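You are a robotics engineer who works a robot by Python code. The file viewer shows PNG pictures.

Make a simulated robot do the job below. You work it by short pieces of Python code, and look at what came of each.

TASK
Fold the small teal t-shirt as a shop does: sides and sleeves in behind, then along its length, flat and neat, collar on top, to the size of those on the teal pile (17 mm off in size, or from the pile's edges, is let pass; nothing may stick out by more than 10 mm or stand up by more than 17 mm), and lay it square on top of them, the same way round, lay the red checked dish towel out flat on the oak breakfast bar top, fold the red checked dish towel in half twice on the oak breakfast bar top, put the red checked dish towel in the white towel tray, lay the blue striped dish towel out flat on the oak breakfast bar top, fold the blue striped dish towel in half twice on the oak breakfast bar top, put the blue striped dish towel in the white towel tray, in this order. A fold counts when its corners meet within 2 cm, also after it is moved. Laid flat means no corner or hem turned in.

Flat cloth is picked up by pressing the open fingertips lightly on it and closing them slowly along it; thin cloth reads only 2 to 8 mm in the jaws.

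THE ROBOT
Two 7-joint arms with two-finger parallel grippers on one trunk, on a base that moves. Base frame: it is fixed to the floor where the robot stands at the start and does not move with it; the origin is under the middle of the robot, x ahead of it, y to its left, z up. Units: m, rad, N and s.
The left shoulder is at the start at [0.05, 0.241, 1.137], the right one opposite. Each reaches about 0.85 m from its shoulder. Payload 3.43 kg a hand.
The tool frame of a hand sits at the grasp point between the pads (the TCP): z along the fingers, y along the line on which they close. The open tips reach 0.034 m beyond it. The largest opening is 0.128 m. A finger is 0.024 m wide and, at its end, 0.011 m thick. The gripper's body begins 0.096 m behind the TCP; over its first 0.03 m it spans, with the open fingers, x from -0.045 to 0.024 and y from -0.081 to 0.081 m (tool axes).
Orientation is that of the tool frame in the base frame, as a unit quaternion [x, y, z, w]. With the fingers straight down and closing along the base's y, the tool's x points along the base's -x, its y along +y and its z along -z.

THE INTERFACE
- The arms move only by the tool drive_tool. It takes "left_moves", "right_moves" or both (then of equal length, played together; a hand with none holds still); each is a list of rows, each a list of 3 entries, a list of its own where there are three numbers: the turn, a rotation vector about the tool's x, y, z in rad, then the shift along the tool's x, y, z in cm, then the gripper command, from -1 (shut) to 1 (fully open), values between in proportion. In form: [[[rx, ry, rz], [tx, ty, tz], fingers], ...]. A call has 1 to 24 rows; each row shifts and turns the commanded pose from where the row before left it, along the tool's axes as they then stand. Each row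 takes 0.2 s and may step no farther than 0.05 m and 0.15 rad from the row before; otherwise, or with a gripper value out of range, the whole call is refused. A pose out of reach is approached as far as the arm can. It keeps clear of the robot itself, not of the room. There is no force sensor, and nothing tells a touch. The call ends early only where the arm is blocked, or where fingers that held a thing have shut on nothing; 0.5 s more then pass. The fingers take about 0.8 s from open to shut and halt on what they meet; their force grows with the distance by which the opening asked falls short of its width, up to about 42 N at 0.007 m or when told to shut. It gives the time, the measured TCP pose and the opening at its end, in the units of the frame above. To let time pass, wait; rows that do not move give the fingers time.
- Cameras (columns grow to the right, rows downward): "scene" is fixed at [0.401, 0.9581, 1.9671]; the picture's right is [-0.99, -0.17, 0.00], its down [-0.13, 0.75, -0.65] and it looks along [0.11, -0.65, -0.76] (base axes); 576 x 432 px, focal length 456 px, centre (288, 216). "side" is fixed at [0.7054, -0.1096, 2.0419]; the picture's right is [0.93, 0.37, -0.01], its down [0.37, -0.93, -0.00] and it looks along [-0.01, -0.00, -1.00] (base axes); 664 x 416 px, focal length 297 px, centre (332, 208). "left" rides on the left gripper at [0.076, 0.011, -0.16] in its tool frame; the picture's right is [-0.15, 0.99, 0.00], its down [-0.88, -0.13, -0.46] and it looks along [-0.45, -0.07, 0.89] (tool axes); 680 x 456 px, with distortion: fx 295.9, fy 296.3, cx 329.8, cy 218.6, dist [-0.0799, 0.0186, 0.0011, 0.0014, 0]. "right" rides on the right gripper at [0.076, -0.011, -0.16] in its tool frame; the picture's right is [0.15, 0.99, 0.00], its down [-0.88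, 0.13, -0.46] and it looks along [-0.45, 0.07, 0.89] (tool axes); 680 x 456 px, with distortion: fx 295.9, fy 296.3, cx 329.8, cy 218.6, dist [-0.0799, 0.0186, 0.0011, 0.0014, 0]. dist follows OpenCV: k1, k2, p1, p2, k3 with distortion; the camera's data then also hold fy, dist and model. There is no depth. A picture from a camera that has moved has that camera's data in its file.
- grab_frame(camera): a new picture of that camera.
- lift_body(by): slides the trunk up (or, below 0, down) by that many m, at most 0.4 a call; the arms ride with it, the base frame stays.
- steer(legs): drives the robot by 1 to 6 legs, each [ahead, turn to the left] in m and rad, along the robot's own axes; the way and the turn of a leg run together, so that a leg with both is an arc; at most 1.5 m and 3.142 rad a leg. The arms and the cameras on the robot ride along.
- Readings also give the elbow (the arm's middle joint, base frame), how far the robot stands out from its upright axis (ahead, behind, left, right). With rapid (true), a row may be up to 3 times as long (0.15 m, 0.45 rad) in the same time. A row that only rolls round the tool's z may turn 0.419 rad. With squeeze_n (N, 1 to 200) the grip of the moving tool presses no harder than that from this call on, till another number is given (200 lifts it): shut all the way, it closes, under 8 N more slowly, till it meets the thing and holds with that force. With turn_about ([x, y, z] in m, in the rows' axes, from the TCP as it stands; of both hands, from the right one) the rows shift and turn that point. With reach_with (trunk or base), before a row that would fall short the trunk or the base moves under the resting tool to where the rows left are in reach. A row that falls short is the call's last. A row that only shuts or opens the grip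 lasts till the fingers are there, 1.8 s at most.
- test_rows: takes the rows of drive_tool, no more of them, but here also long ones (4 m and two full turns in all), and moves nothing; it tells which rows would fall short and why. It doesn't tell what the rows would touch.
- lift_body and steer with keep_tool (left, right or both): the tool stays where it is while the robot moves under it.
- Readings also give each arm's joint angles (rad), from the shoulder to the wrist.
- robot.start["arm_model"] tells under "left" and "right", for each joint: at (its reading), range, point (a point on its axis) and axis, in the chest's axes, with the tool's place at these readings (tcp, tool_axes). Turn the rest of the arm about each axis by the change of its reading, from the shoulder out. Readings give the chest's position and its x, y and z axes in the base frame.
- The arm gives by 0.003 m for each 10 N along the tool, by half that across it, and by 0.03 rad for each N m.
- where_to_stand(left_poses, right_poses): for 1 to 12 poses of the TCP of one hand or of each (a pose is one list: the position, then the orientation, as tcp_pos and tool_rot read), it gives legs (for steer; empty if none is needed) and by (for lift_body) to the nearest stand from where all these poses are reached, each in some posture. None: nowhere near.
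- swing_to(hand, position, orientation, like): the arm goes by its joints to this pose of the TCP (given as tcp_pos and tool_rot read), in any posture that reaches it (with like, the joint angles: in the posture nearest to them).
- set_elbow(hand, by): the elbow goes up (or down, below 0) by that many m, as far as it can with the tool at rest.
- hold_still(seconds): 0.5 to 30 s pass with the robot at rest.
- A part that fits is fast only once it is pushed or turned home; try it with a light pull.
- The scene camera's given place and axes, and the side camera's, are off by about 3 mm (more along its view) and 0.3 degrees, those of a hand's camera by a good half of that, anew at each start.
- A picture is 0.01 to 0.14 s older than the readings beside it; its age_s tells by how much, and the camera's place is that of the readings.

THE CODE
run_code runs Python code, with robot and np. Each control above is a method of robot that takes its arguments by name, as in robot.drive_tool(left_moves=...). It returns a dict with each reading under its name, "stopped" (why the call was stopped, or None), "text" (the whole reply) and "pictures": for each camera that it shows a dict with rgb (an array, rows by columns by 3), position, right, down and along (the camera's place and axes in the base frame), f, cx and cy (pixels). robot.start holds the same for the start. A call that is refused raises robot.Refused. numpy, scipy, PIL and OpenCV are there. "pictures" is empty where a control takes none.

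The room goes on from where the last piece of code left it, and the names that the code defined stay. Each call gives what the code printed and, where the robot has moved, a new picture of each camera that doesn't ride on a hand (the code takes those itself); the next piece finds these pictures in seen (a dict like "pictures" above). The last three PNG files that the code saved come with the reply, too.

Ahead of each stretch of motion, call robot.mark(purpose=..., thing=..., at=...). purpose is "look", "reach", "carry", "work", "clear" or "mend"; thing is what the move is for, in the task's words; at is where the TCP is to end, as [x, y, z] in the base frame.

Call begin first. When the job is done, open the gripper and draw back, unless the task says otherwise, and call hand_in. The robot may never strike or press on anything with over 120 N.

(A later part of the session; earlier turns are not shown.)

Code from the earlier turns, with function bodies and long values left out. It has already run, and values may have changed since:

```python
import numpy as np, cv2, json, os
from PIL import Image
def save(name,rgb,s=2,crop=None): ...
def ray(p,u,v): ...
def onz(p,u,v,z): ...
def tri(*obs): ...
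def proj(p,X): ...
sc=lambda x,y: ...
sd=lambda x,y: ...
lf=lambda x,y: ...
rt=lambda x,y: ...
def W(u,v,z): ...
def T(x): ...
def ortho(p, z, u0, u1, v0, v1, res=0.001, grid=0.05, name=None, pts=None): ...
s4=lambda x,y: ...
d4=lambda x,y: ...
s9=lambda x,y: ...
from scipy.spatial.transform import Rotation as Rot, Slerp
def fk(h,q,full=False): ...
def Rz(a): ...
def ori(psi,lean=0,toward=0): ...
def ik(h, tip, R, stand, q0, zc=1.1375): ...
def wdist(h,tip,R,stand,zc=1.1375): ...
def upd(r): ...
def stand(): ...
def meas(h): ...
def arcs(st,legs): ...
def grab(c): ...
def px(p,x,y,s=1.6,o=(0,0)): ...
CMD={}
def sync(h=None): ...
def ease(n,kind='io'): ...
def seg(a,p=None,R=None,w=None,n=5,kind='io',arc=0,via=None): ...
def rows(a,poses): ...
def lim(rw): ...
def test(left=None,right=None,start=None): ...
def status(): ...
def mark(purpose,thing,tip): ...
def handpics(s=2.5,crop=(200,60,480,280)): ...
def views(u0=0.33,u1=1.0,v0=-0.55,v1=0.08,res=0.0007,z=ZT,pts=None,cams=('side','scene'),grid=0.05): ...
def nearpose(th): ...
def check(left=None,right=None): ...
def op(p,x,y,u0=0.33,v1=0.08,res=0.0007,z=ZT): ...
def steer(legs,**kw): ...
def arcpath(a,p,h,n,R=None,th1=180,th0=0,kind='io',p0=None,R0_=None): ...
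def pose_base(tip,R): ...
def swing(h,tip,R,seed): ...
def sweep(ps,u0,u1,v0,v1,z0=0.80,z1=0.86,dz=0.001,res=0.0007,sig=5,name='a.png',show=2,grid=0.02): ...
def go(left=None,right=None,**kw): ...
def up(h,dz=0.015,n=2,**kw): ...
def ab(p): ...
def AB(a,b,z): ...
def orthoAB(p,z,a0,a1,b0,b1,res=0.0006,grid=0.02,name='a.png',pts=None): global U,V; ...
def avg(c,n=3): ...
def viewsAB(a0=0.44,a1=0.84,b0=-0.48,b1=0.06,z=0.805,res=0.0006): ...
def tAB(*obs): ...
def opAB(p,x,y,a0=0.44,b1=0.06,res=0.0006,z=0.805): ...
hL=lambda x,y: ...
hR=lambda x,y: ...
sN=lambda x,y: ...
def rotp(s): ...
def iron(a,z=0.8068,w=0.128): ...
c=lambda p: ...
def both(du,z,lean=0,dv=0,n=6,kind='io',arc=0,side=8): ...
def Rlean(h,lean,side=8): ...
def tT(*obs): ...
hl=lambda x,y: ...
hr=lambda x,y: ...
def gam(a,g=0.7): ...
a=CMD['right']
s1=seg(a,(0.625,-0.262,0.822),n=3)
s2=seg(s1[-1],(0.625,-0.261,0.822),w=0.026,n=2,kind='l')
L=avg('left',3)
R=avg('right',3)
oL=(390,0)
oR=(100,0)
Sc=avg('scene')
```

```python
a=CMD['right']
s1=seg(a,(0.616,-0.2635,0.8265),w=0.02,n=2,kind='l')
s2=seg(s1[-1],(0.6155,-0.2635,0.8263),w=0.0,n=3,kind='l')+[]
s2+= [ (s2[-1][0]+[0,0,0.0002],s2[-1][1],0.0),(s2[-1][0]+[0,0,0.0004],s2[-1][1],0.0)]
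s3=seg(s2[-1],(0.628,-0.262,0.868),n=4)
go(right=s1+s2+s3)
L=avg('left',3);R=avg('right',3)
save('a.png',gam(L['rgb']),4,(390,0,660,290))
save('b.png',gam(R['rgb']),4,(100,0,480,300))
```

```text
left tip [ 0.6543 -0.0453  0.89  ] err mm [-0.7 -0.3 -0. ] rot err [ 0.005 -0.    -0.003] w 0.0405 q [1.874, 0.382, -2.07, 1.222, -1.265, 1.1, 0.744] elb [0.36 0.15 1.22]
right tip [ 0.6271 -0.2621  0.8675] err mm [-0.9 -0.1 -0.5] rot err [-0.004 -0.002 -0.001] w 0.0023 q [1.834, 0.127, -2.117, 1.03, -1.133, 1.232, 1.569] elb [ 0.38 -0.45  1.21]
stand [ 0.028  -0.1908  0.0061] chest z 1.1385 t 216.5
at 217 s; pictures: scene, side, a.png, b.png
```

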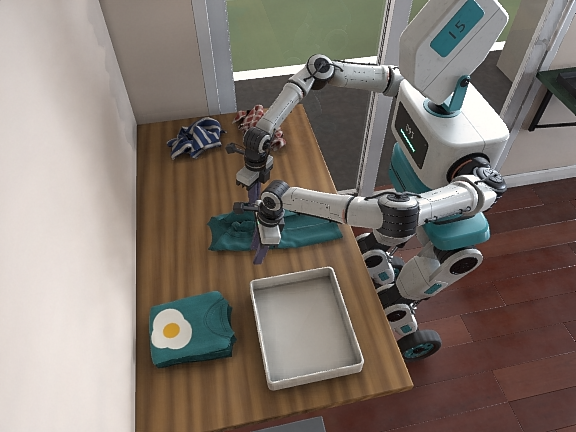

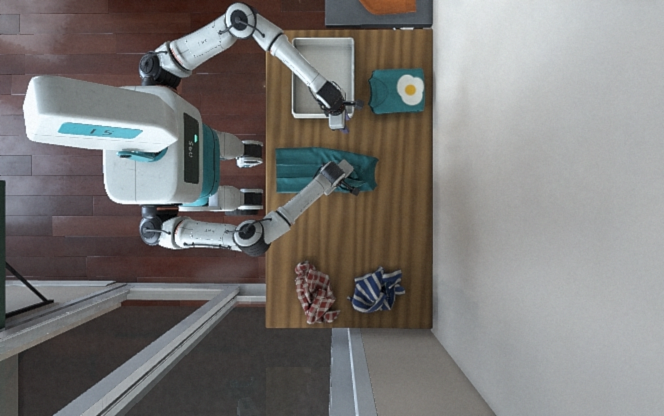

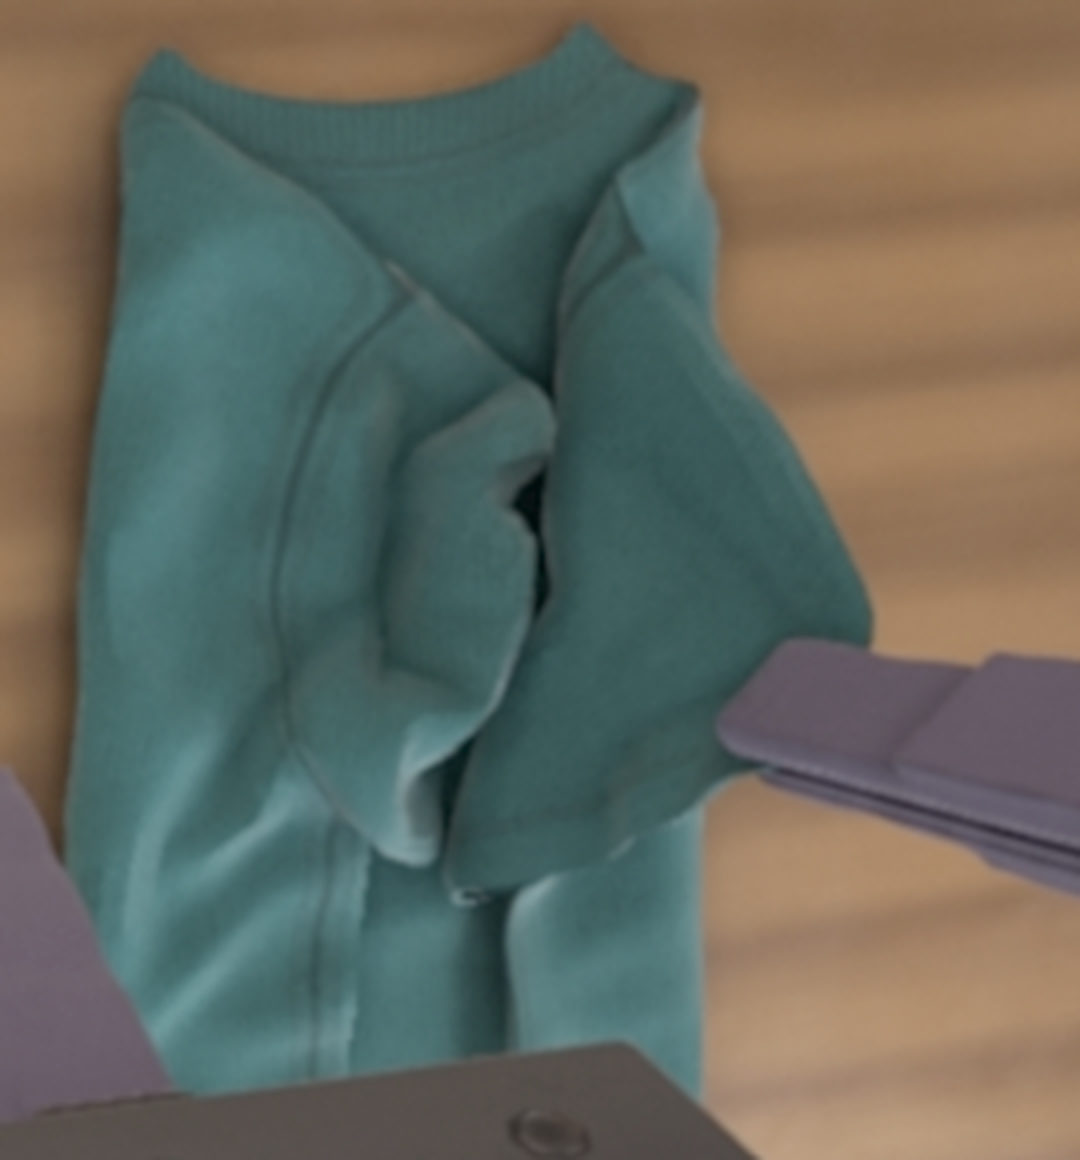

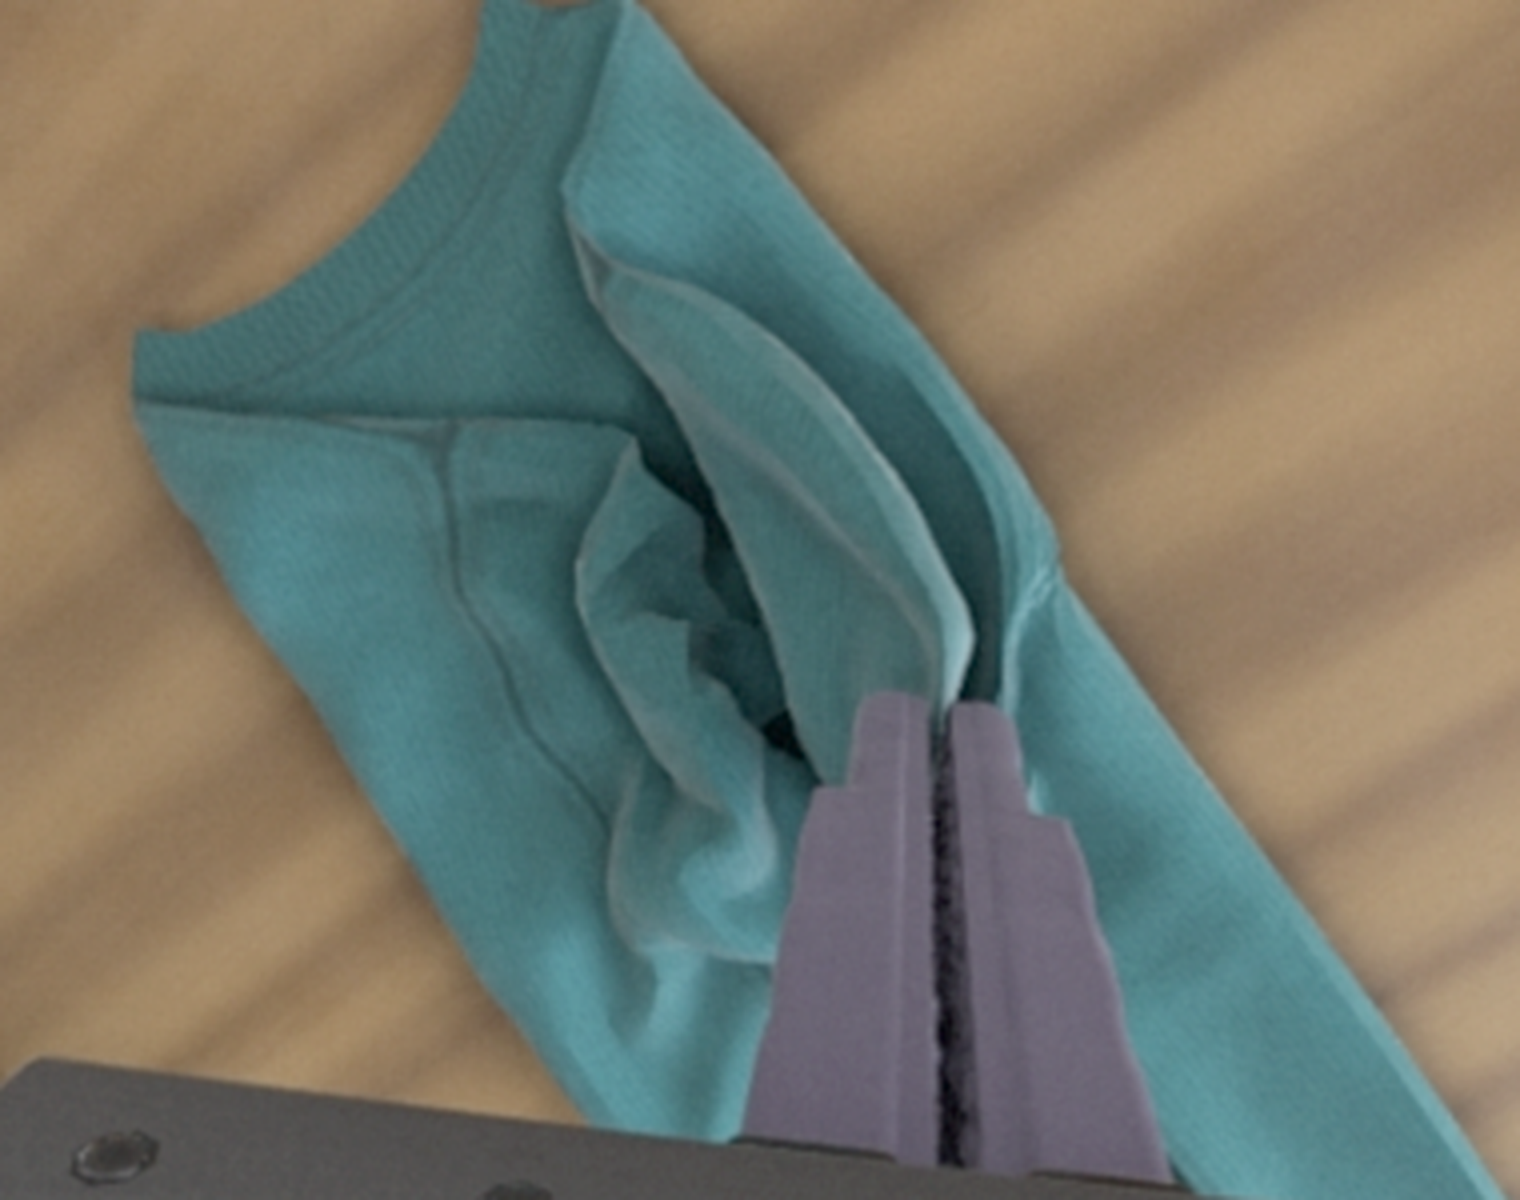

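```python
mark('work','small teal t-shirt',(0.665,-0.345,0.925))
steer([[0.122,0]],keep_tool='both')
status()
a=CMD['right'];b=CMD['left']
r=seg(a,(0.655,-0.28,0.905),ori(155,10,75),n=3,kind='i')
r+=seg(r[-1],(0.668,-0.365,0.915),ori(180,22,90),n=4,kind='o')
l=seg(b,(0.64,-0.16,0.885),ori(180,12,-90),0.04,n=7)
print(check(l,r))
```

```text
left tip [ 0.653  -0.0469  0.8907] err mm [0. 0. 0.] rot err [0. 0. 0.] w 0.0405 q [2.051, 0.595, -2.136, 1.834, -1.431, 1.04, 1.14] elb [0.44 0.21 1.25]
right tip [ 0.6254 -0.2634  0.8676] err mm [0. 0. 0.] rot err [0. 0. 0.] w 0.0023 q [2.04, 0.291, -2.183, 1.677, -1.21, 1.072, 1.969] elb [ 0.47 -0.5   1.26]
stand [ 0.1471 -0.1918  0.0041] chest z 1.1376 t 219.7
every row is in reach
at 220 s; pictures: scene, side
```

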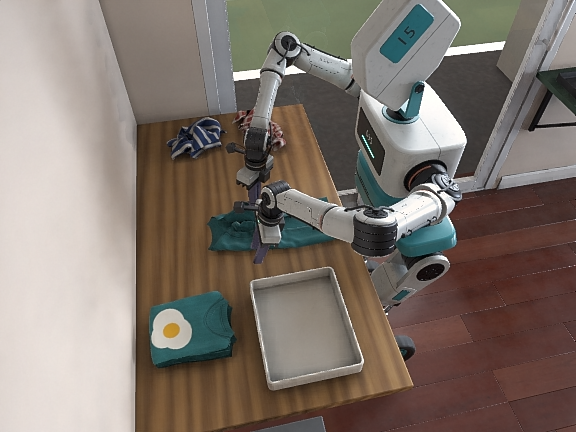

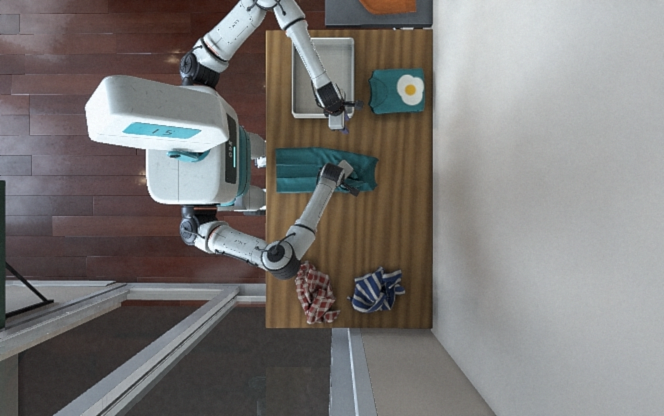

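```python
L0=avg('left',3)
go(l,r)
L=avg('left',3);R=avg('right',3)
save('a.png',gam(L['rgb']),4,(250,30,560,300))
save('b.png',gam(R['rgb']),3,(100,0,480,300))
```

```text
left tip [ 0.6394 -0.1604  0.8851] err mm [-0.6 -0.4  0.1] rot err [-0.001 -0.002  0.004] w 0.0405 q [1.878, 0.351, -1.965, 1.524, -1.15, 1.126, 1.037] elb [0.48 0.14 1.22]
right tip [ 0.6681 -0.3649  0.9156] err mm [0.1 0.1 0.6] rot err [ 0.002 -0.005 -0.003] w 0.0023 q [1.869, 0.794, -1.927, 1.515, -1.038, 1.211, 0.597] elb [ 0.42 -0.64  1.2 ]
stand [ 0.1471 -0.1918  0.0041] chest z 1.1376 t 222.1
at 223 s; pictures: scene, side, a.png, b.png
```

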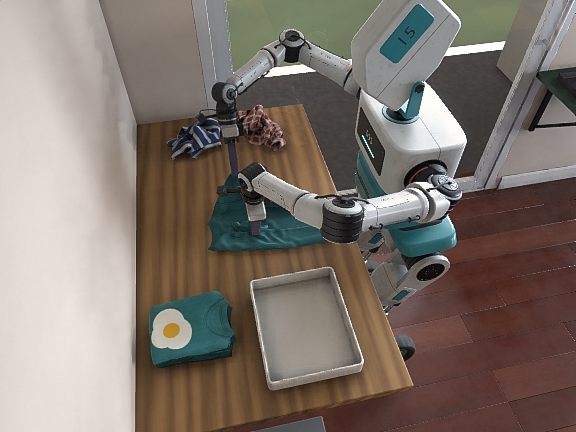

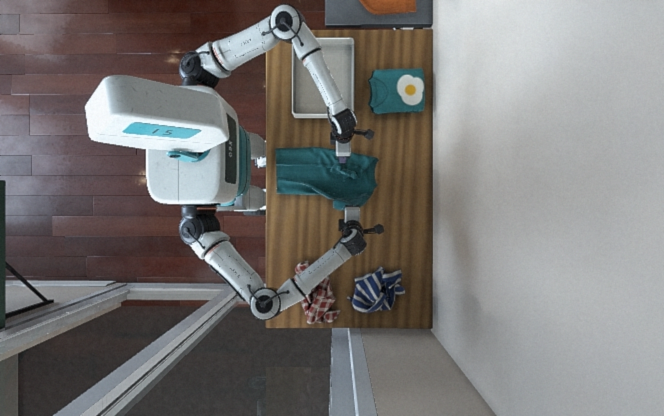

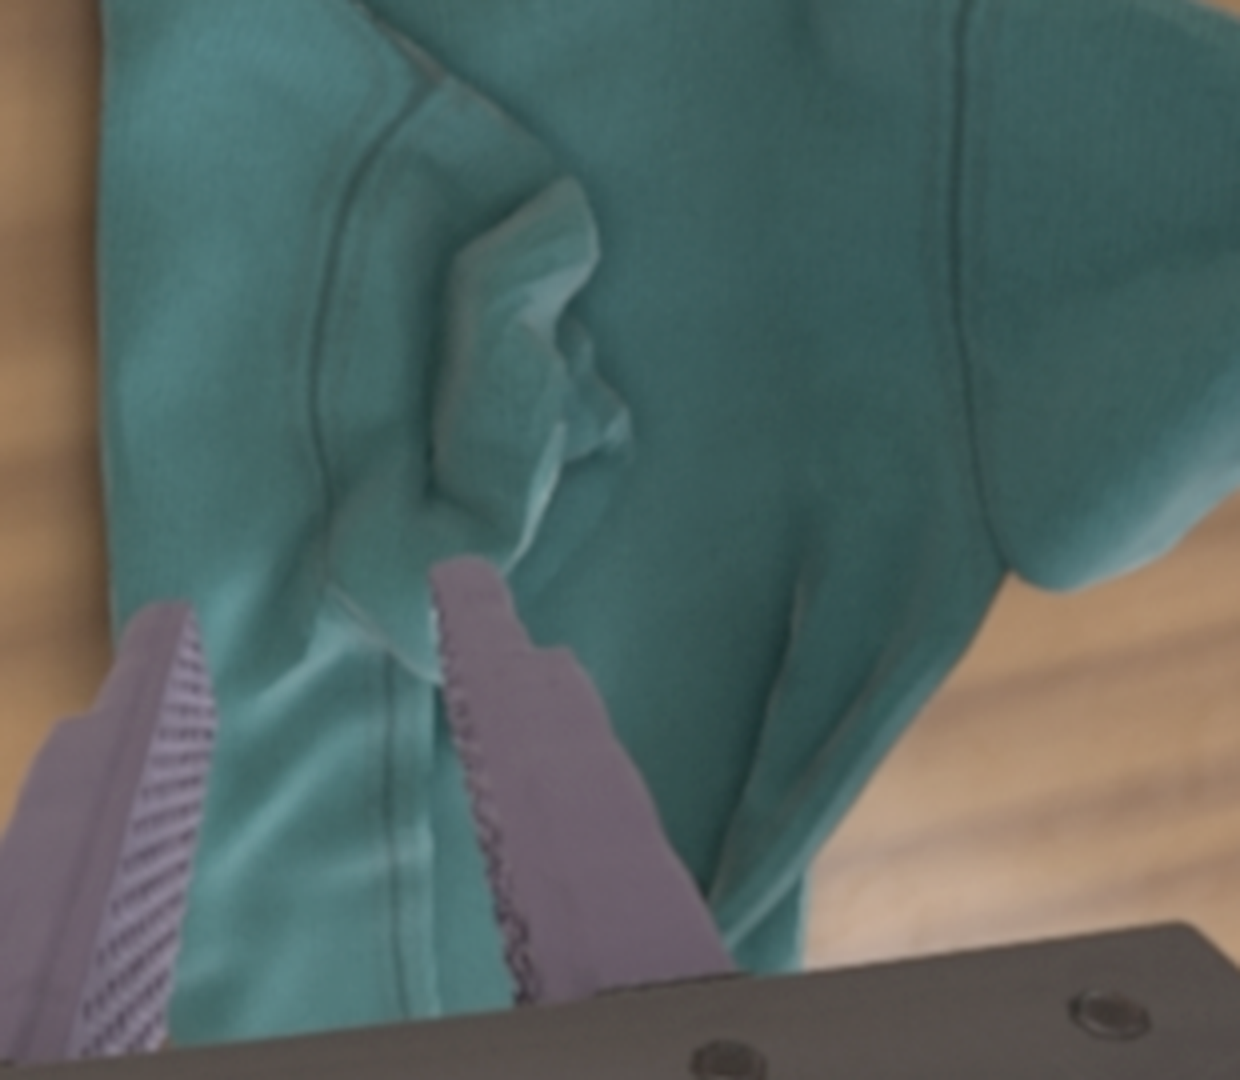

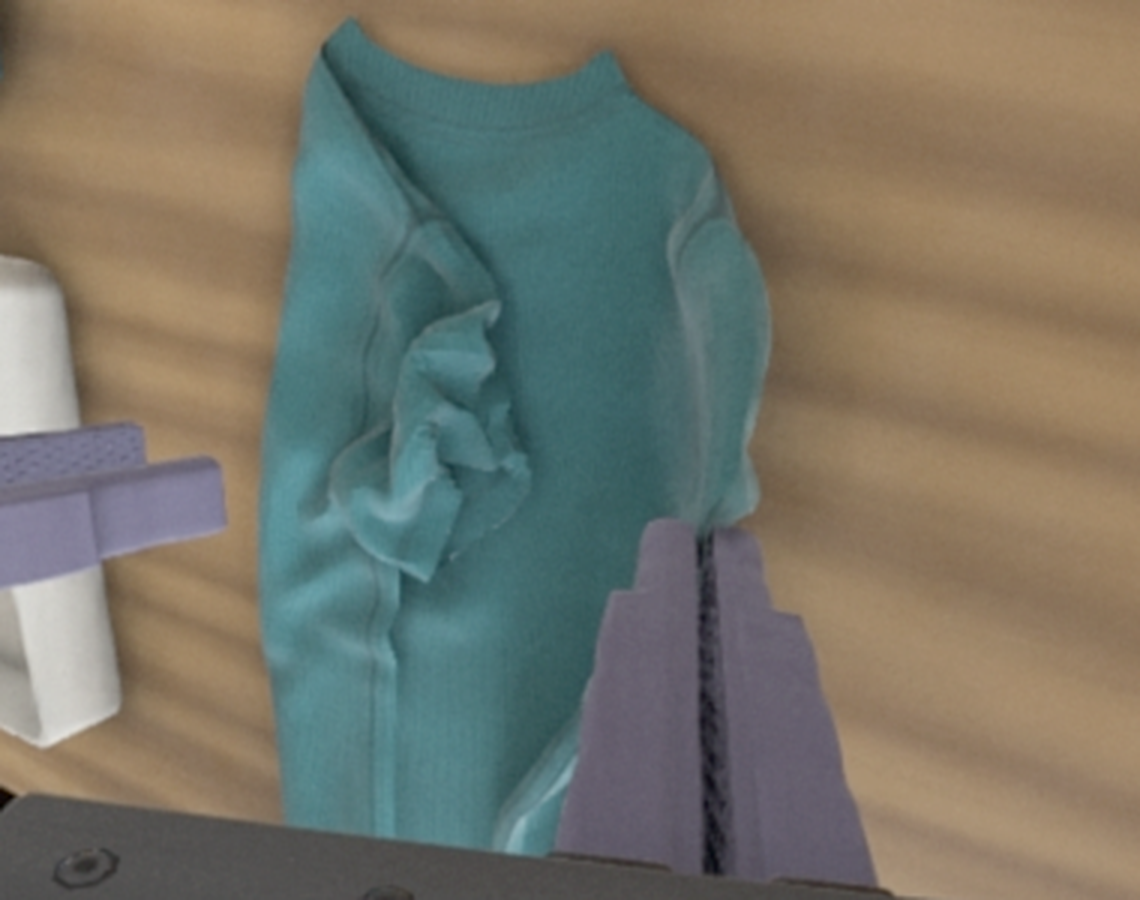

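```python
L=avg('left',8);R=avg('right',8);Sc=avg('scene',6)
def enh(a,crop,s,lo=None,hi=None):
    b=a[crop[1]:crop[3],crop[0]:crop[2]].astype(np.float32)
    g=b.mean(2);lo=np.percentile(g,1) if lo is None else lo;hi=np.percentile(g,99.5) if hi is None else hi
    g=((g-lo)/(hi-lo)).clip(0,1)**0.8*255
    return np.array(Image.fromarray(g.astype(np.uint8)).resize((int(g.shape[1]*s),int(g.shape[0]*s)),Image.LANCZOS))
Image.fromarray(enh(R['rgb'],(195,55,295,205),8)).save('a.png')
Image.fromarray(enh(L['rgb'],(315,35,425,215),7)).save('b.png')
Image.fromarray(enh(Sc['rgb'],(205,200,275,255),14)).save('c.png')
```

```text
at 223 s; pictures: a.png, b.png, c.png
```

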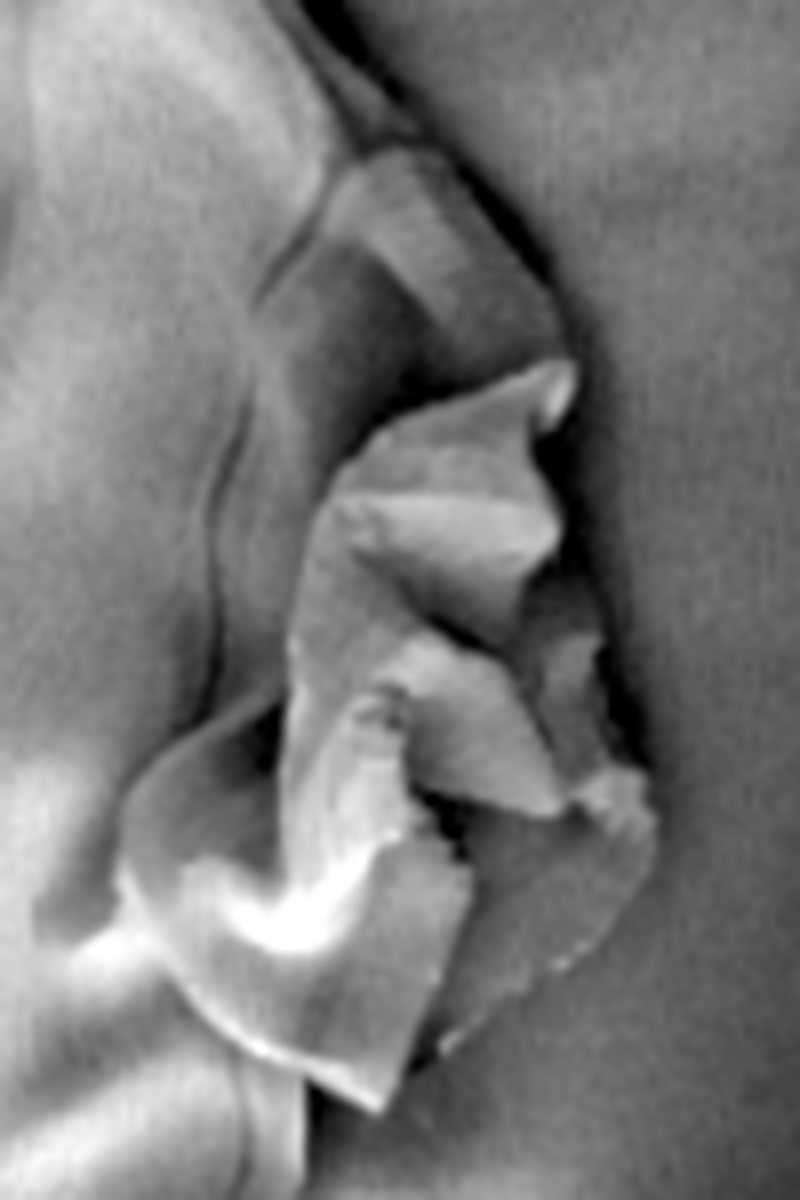

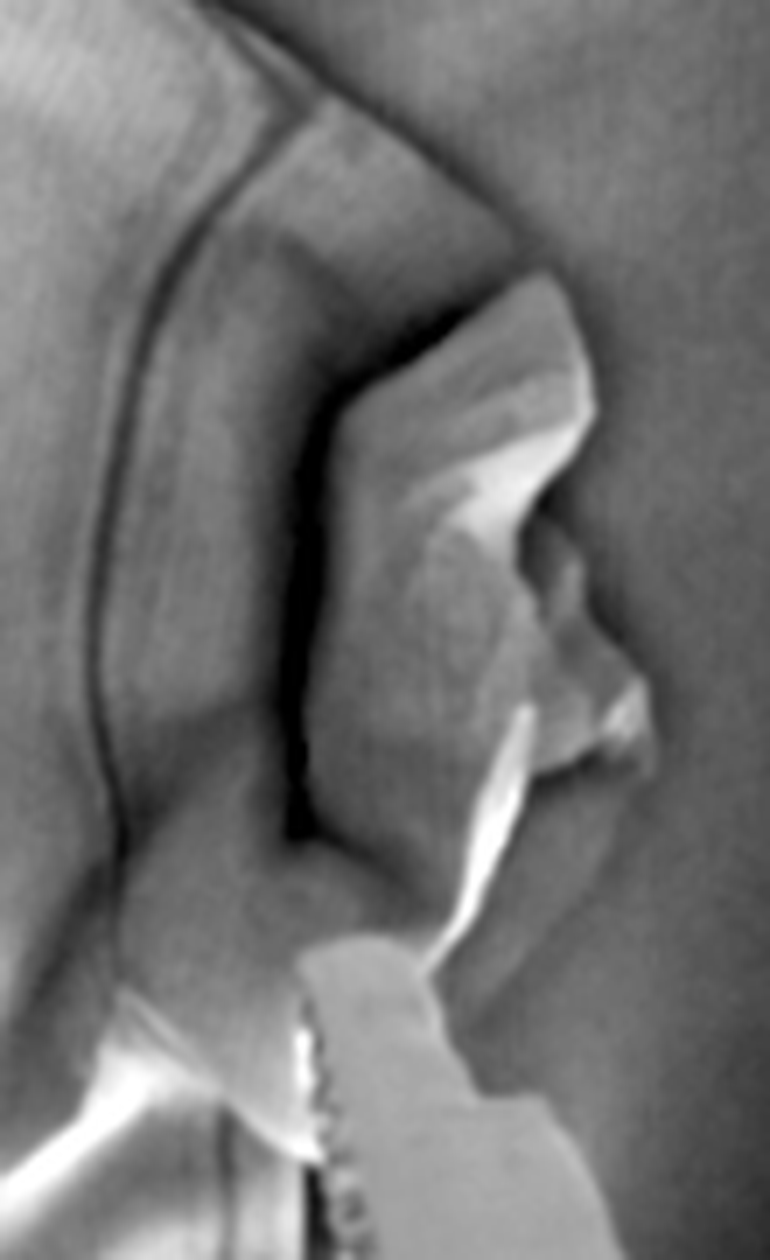

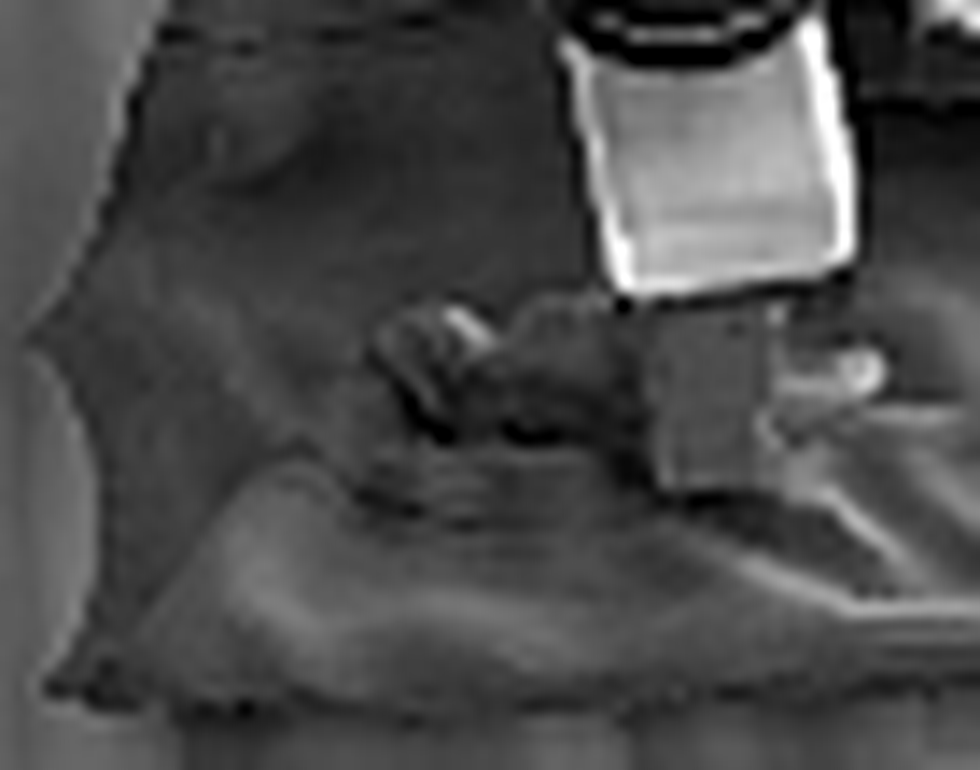

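```python
oR=(195,55);oL=(315,35)
for nm,a_,b_ in [('tip bump',(615,785),(630,710)),('tip2',(655,835),(655,770)),('seam bump',(590,645),(570,555)),('corner1',(565,365),(545,270)),('corner1b',(555,530),(592,405)),('upper cuff pt',(560,810),(590,750)),('upper cuff2',(385,695),(525,710)),('low corner',(380,1110),(320,1160)),('shoulder',(365,150),(315,100))]:
    print(nm,tT(px(R,*a_,8,oR),px(L,*b_,7,oL)))
ortho(R,0.807,0.56,0.80,-0.32,-0.10,0.00025,0.02,name='a.png')
ortho(L,0.807,0.56,0.80,-0.32,-0.10,0.00025,0.02,name='b.png');
```

```text
tip bump (array([ 0.6487, -0.2529,  0.8098]), [0.0006, 0.0006])
tip2 (array([ 0.6402, -0.2577,  0.8062]), [0.0021, 0.0021])
seam bump (array([ 0.6688, -0.2463,  0.808 ]), [0.0009, 0.0009])
corner1 (array([ 0.7055, -0.2427,  0.813 ]), [0.0001, 0.0001])
corner1b (array([ 0.687 , -0.246 ,  0.8184]), [0.0023, 0.0023])
upper cuff pt (array([ 0.6444, -0.2457,  0.8125]), [0.0001, 0.0001])
upper cuff2 (array([ 0.6582, -0.2286,  0.8316]), [0.0023, 0.0023])
low corner (array([ 0.5839, -0.2058,  0.7985]), [0.0022, 0.0022])
shoulder (array([ 0.7282, -0.2132,  0.8185]), [0.0003, 0.0003])
at 223 s; pictures: a.png, b.png
```

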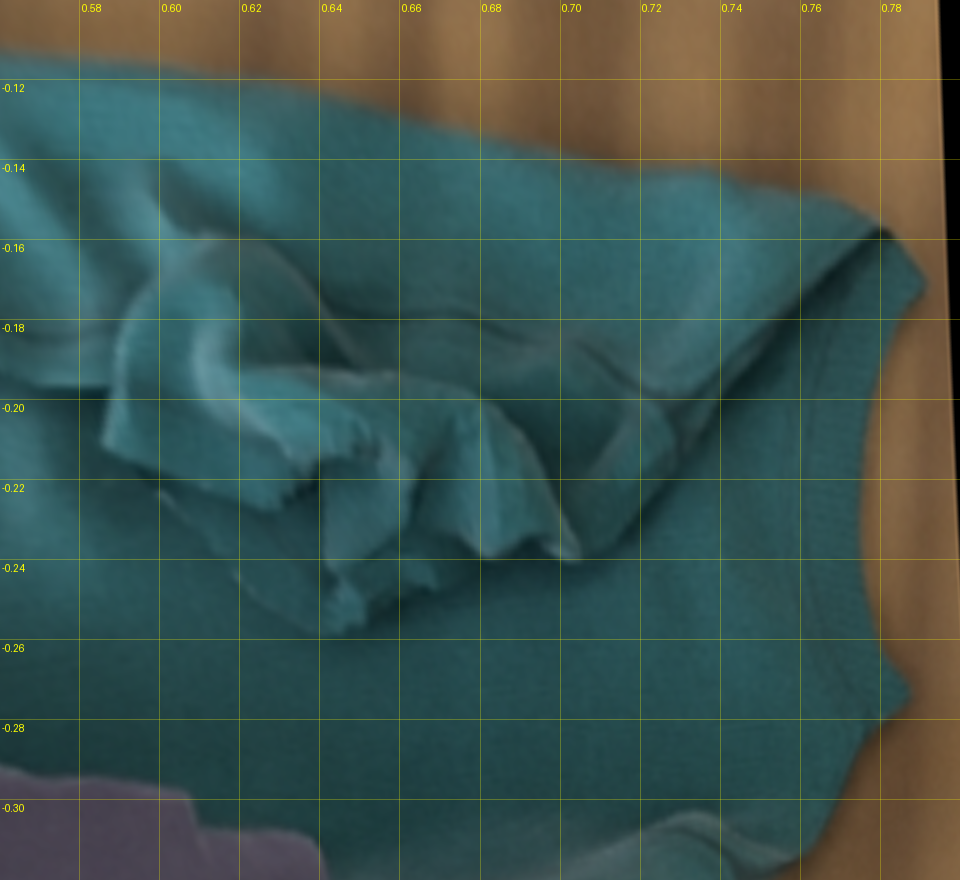

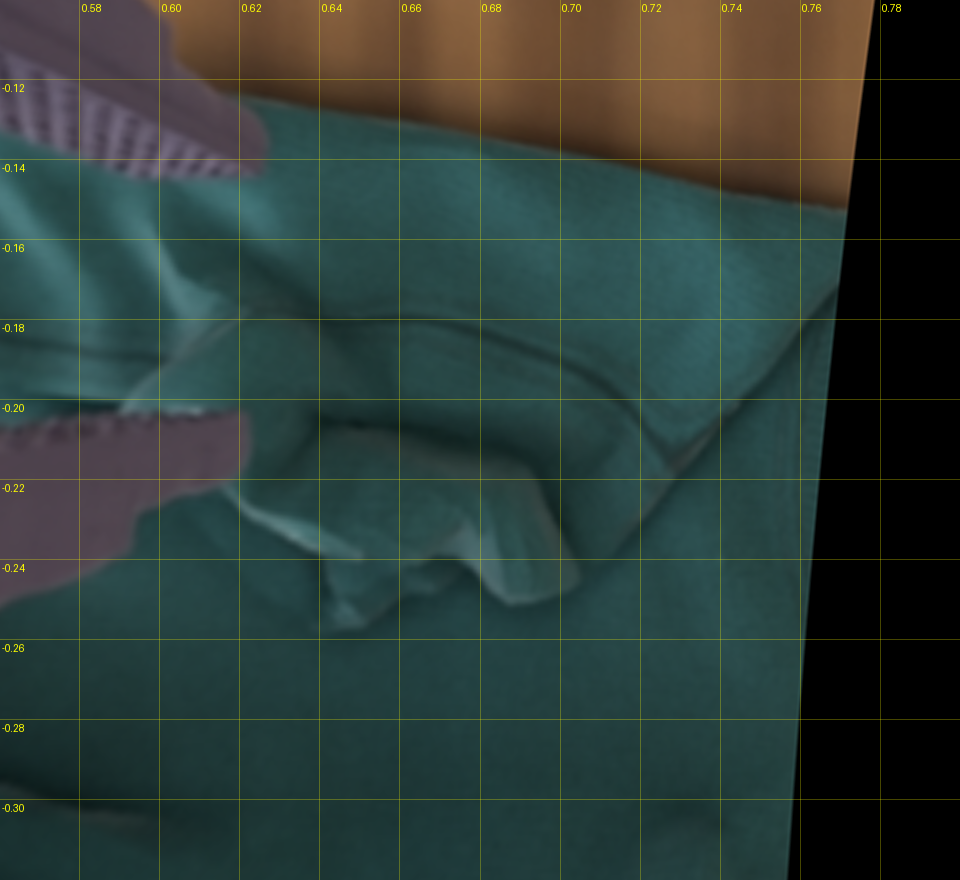

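```python
mark('reach','small teal t-shirt',(0.653,-0.251,0.805))
b=CMD['left'];a=CMD['right']
l=seg(b,(0.652,-0.245,0.855),ori(186,2,-90),0.026,n=4,kind='i')
l+=seg(l[-1],(0.652,-0.2525,0.826),ori(187,0,0),0.026,n=3,kind='o')
r=seg(a,(0.668,-0.375,0.912),ori(180,26,90),n=5)
go(l,r)
L=avg('left',4);R=avg('right',4)
Image.fromarray(enh(R['rgb'],(165,55,325,215),6)).save('a.png')
Image.fromarray(enh(L['rgb'],(240,80,420,280),5)).save('b.png')
```

```text
left tip [ 0.6519 -0.2522  0.8259] err mm [-0.1  0.3 -0.1] rot err [-0.002 -0.002  0.002] w 0.0264 q [1.744, -0.14, -2.03, 1.044, -1.161, 1.251, 1.197] elb [ 0.5  -0.01  1.18]
right tip [ 0.6678 -0.3747  0.9122] err mm [-0.2  0.3  0.2] rot err [ 0.004 -0.001  0.001] w 0.0023 q [1.827, 0.848, -1.901, 1.496, -0.993, 1.204, 0.511] elb [ 0.41 -0.65  1.19]
stand [ 0.1471 -0.1918  0.0041] chest z 1.1376 t 224.3
at 224 s; pictures: scene, side, a.png, b.png
```

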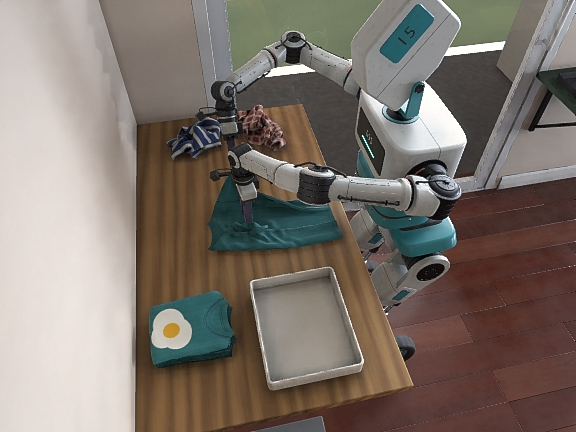

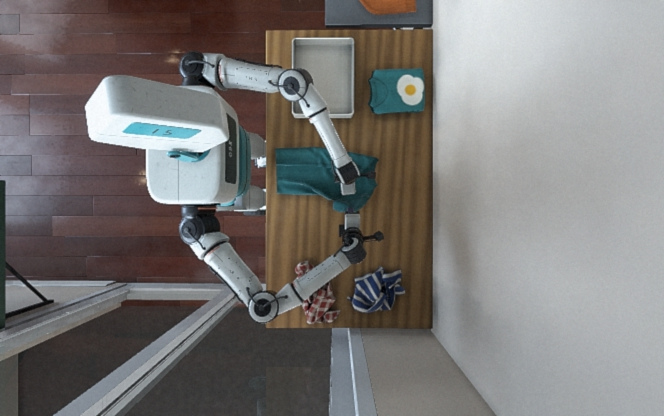

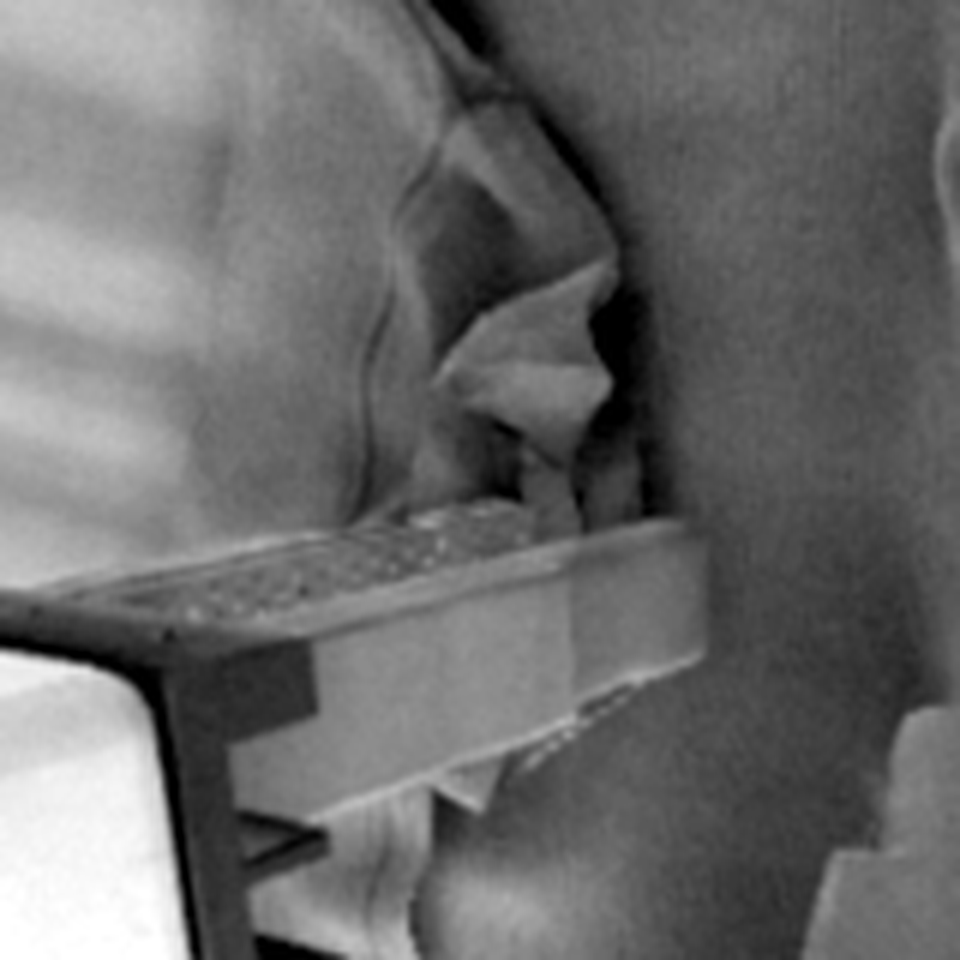

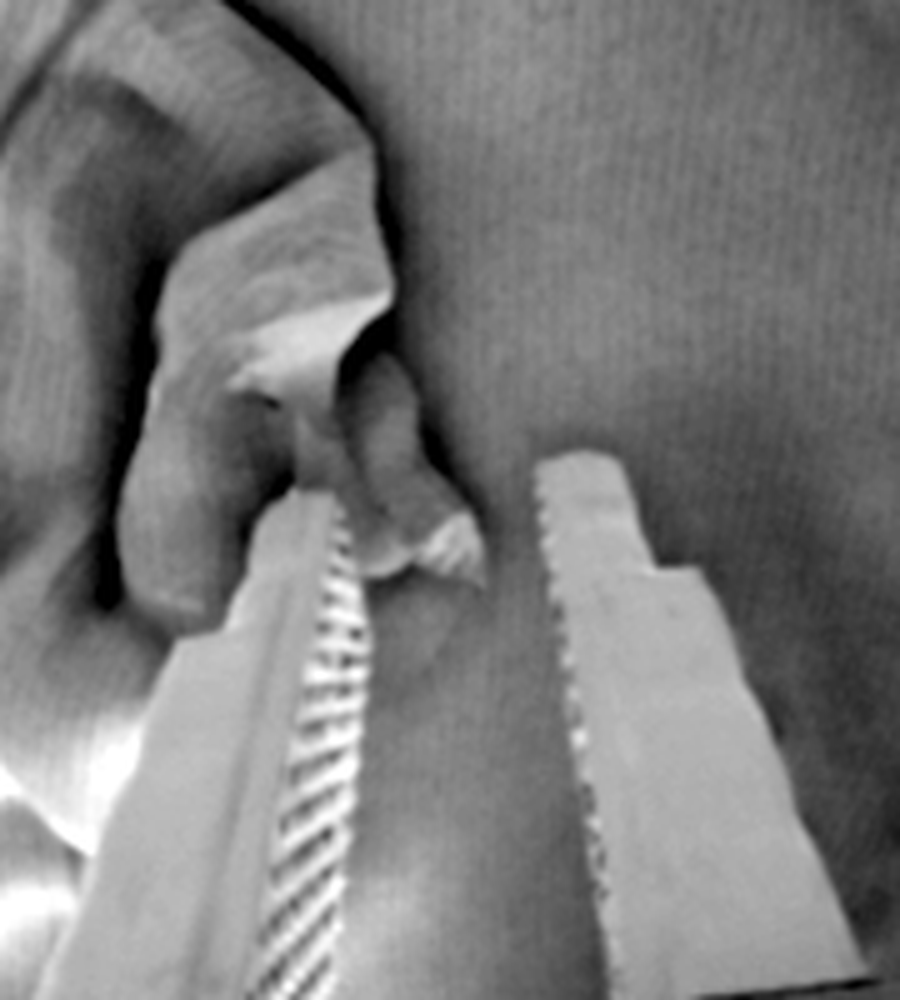

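```python
b=CMD['left']
l=seg(b,(0.651,-0.2518,0.8052),n=3,kind='o')
l+=seg(l[-1],(0.6505,-0.246,0.8052),w=0.0,n=5,kind='l')
l+=[(l[-1][0]+[0,0,0.0002],l[-1][1],0.0),(l[-1][0]+[0,0,0.0004],l[-1][1],0.0)]
l+=seg(l[-1],(0.655,-0.245,0.865),n=4)
go(l)
L=avg('left',4);R=avg('right',4)
save('a.png',gam(R['rgb']),4,(130,0,400,280))
save('b.png',gam(L['rgb']),4,(200,30,480,300))
```

```text
left tip [ 0.6545 -0.2449  0.8653] err mm [-0.5  0.1  0.3] rot err [-0.    -0.002  0.   ] w 0.0029 q [1.822, -0.113, -2.009, 1.066, -1.114, 1.304, 1.182] elb [0.5  0.   1.21]
right tip [ 0.6679 -0.3748  0.9122] err mm [-0.1  0.2  0.2] rot err [ 0.002 -0.003  0.003] w 0.0023 q [1.827, 0.848, -1.901, 1.496, -0.993, 1.203, 0.511] elb [ 0.41 -0.65  1.19]
stand [ 0.1471 -0.1918  0.0041] chest z 1.1377 t 227.6
at 228 s; pictures: scene, side, a.png, b.png
```

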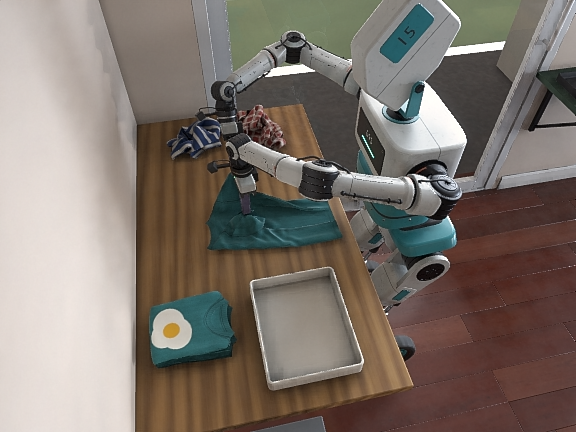

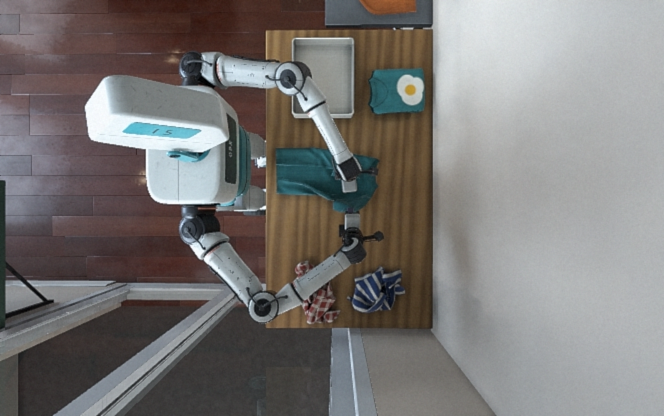

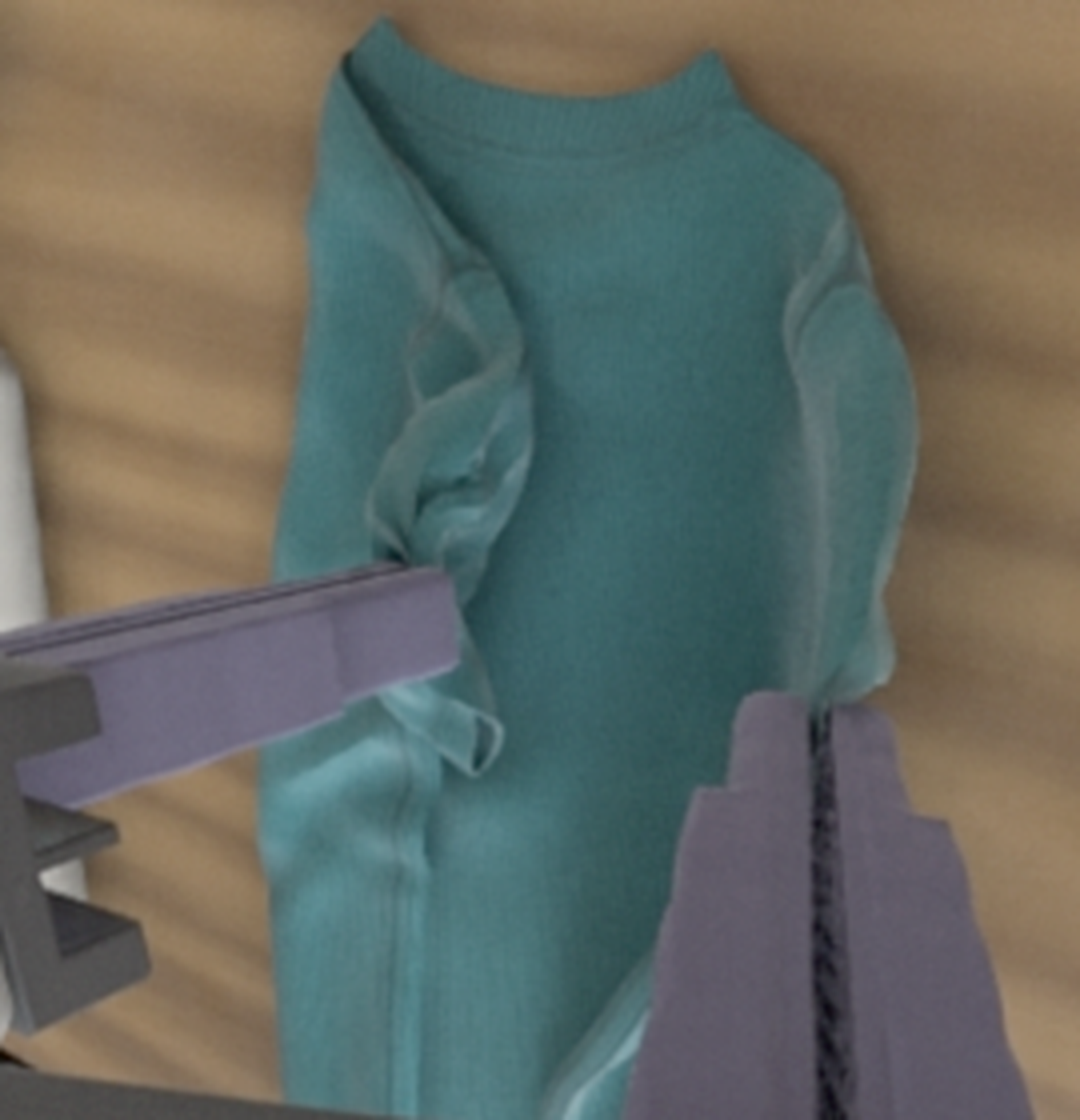

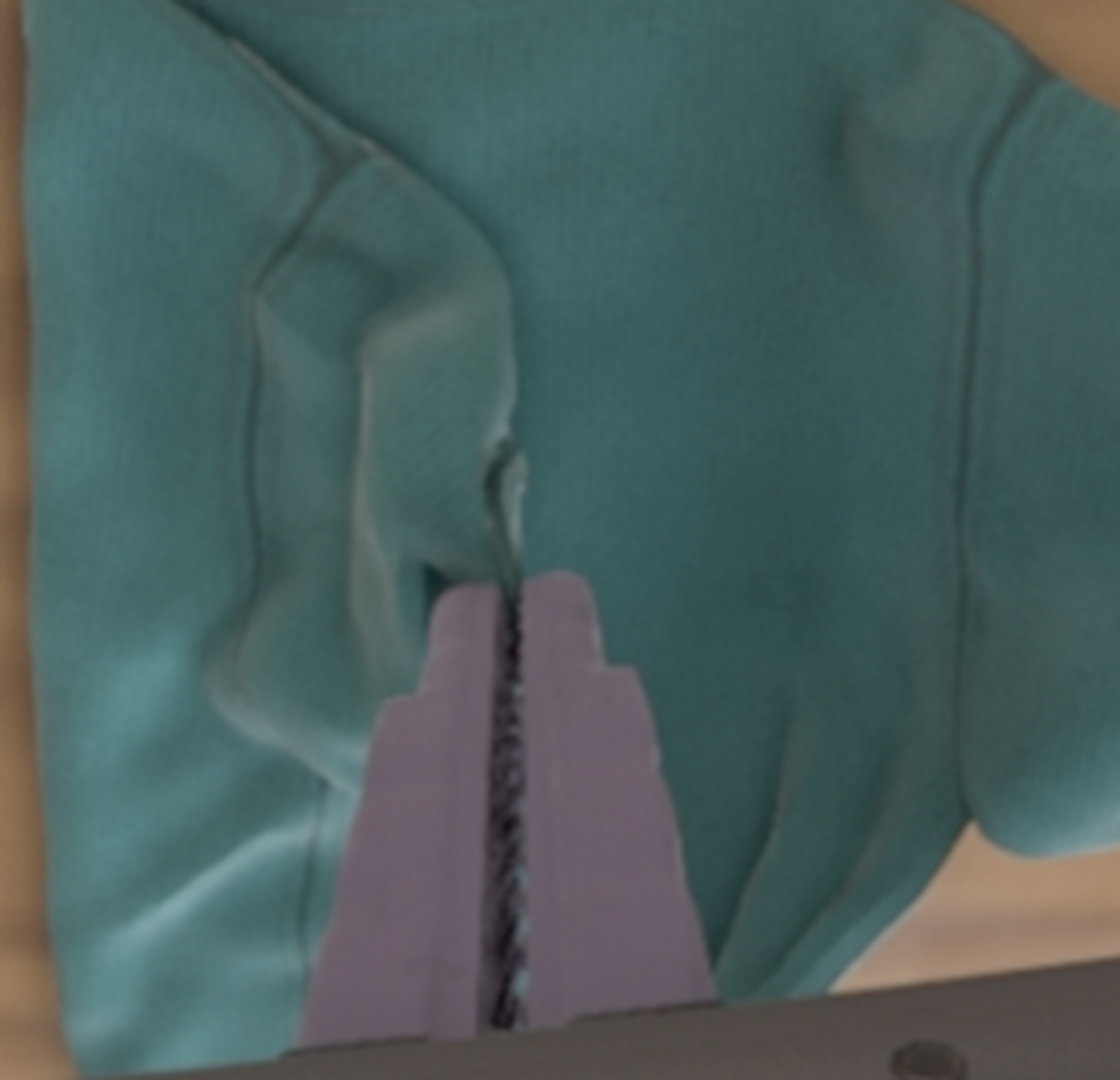

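```python
mark('work','small teal t-shirt',(0.672,0.012,0.895))
b=CMD['left'];a=CMD['right']
def spline(a,pts,Rs,n,kind='io',w=None):
    from scipy.interpolate import CubicSpline
    P_=np.array([a[0]]+[np.array(p,float) for p in pts]);d=np.r_[0,np.cumsum(np.linalg.norm(np.diff(P_,axis=0),axis=1))];d/=d[-1]
    cs=CubicSpline(d,P_,bc_type='natural');sl=Slerp(d,Rot.from_matrix([a[1]]+list(Rs)))
    ws=[a[2]]+(list(w) if w is not None else [a[2]]*len(pts))
    return [(cs(s),sl(s).as_matrix(),float(np.interp(s,d,ws))) for s in np.clip(ease(n,kind),0,1)]
l=spline(b,[(0.668,-0.215,0.93),(0.674,-0.13,0.962),(0.674,-0.04,0.94),(0.672,0.010,0.897)],[ori(183,0,-90),ori(180,10,-90),ori(180,25,-90),ori(180,38,-90)],13)
r=[a]*4+seg(a,(0.670,-0.418,0.897),ori(180,36,90),n=9)
go(l,r)
P=views(0.30,0.90,-0.47,0.05,0.0006)
L=avg('left',2);R=avg('right',2)
save('h.png',gam(np.hstack([L['rgb'][:330],R['rgb'][:330]])),1.4)
```

```text
left tip [0.6711 0.0109 0.8963] err mm [-0.9  0.9 -0.7] rot err [ 0.003 -0.004  0.001] w 0.0029 q [1.651, 0.935, -1.787, 1.41, -0.862, 1.176, 0.286] elb [0.4  0.29 1.15]
right tip [ 0.6702 -0.4182  0.8974] err mm [ 0.2 -0.2  0.4] rot err [-0.001 -0.001 -0.001] w 0.0023 q [1.698, 0.972, -1.836, 1.388, -0.859, 1.218, 0.244] elb [ 0.39 -0.67  1.16]
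stand [ 0.1471 -0.1918  0.0041] chest z 1.1383 t 230.6
at 231 s; pictures: scene, side, a.png, b.png, h.png
```

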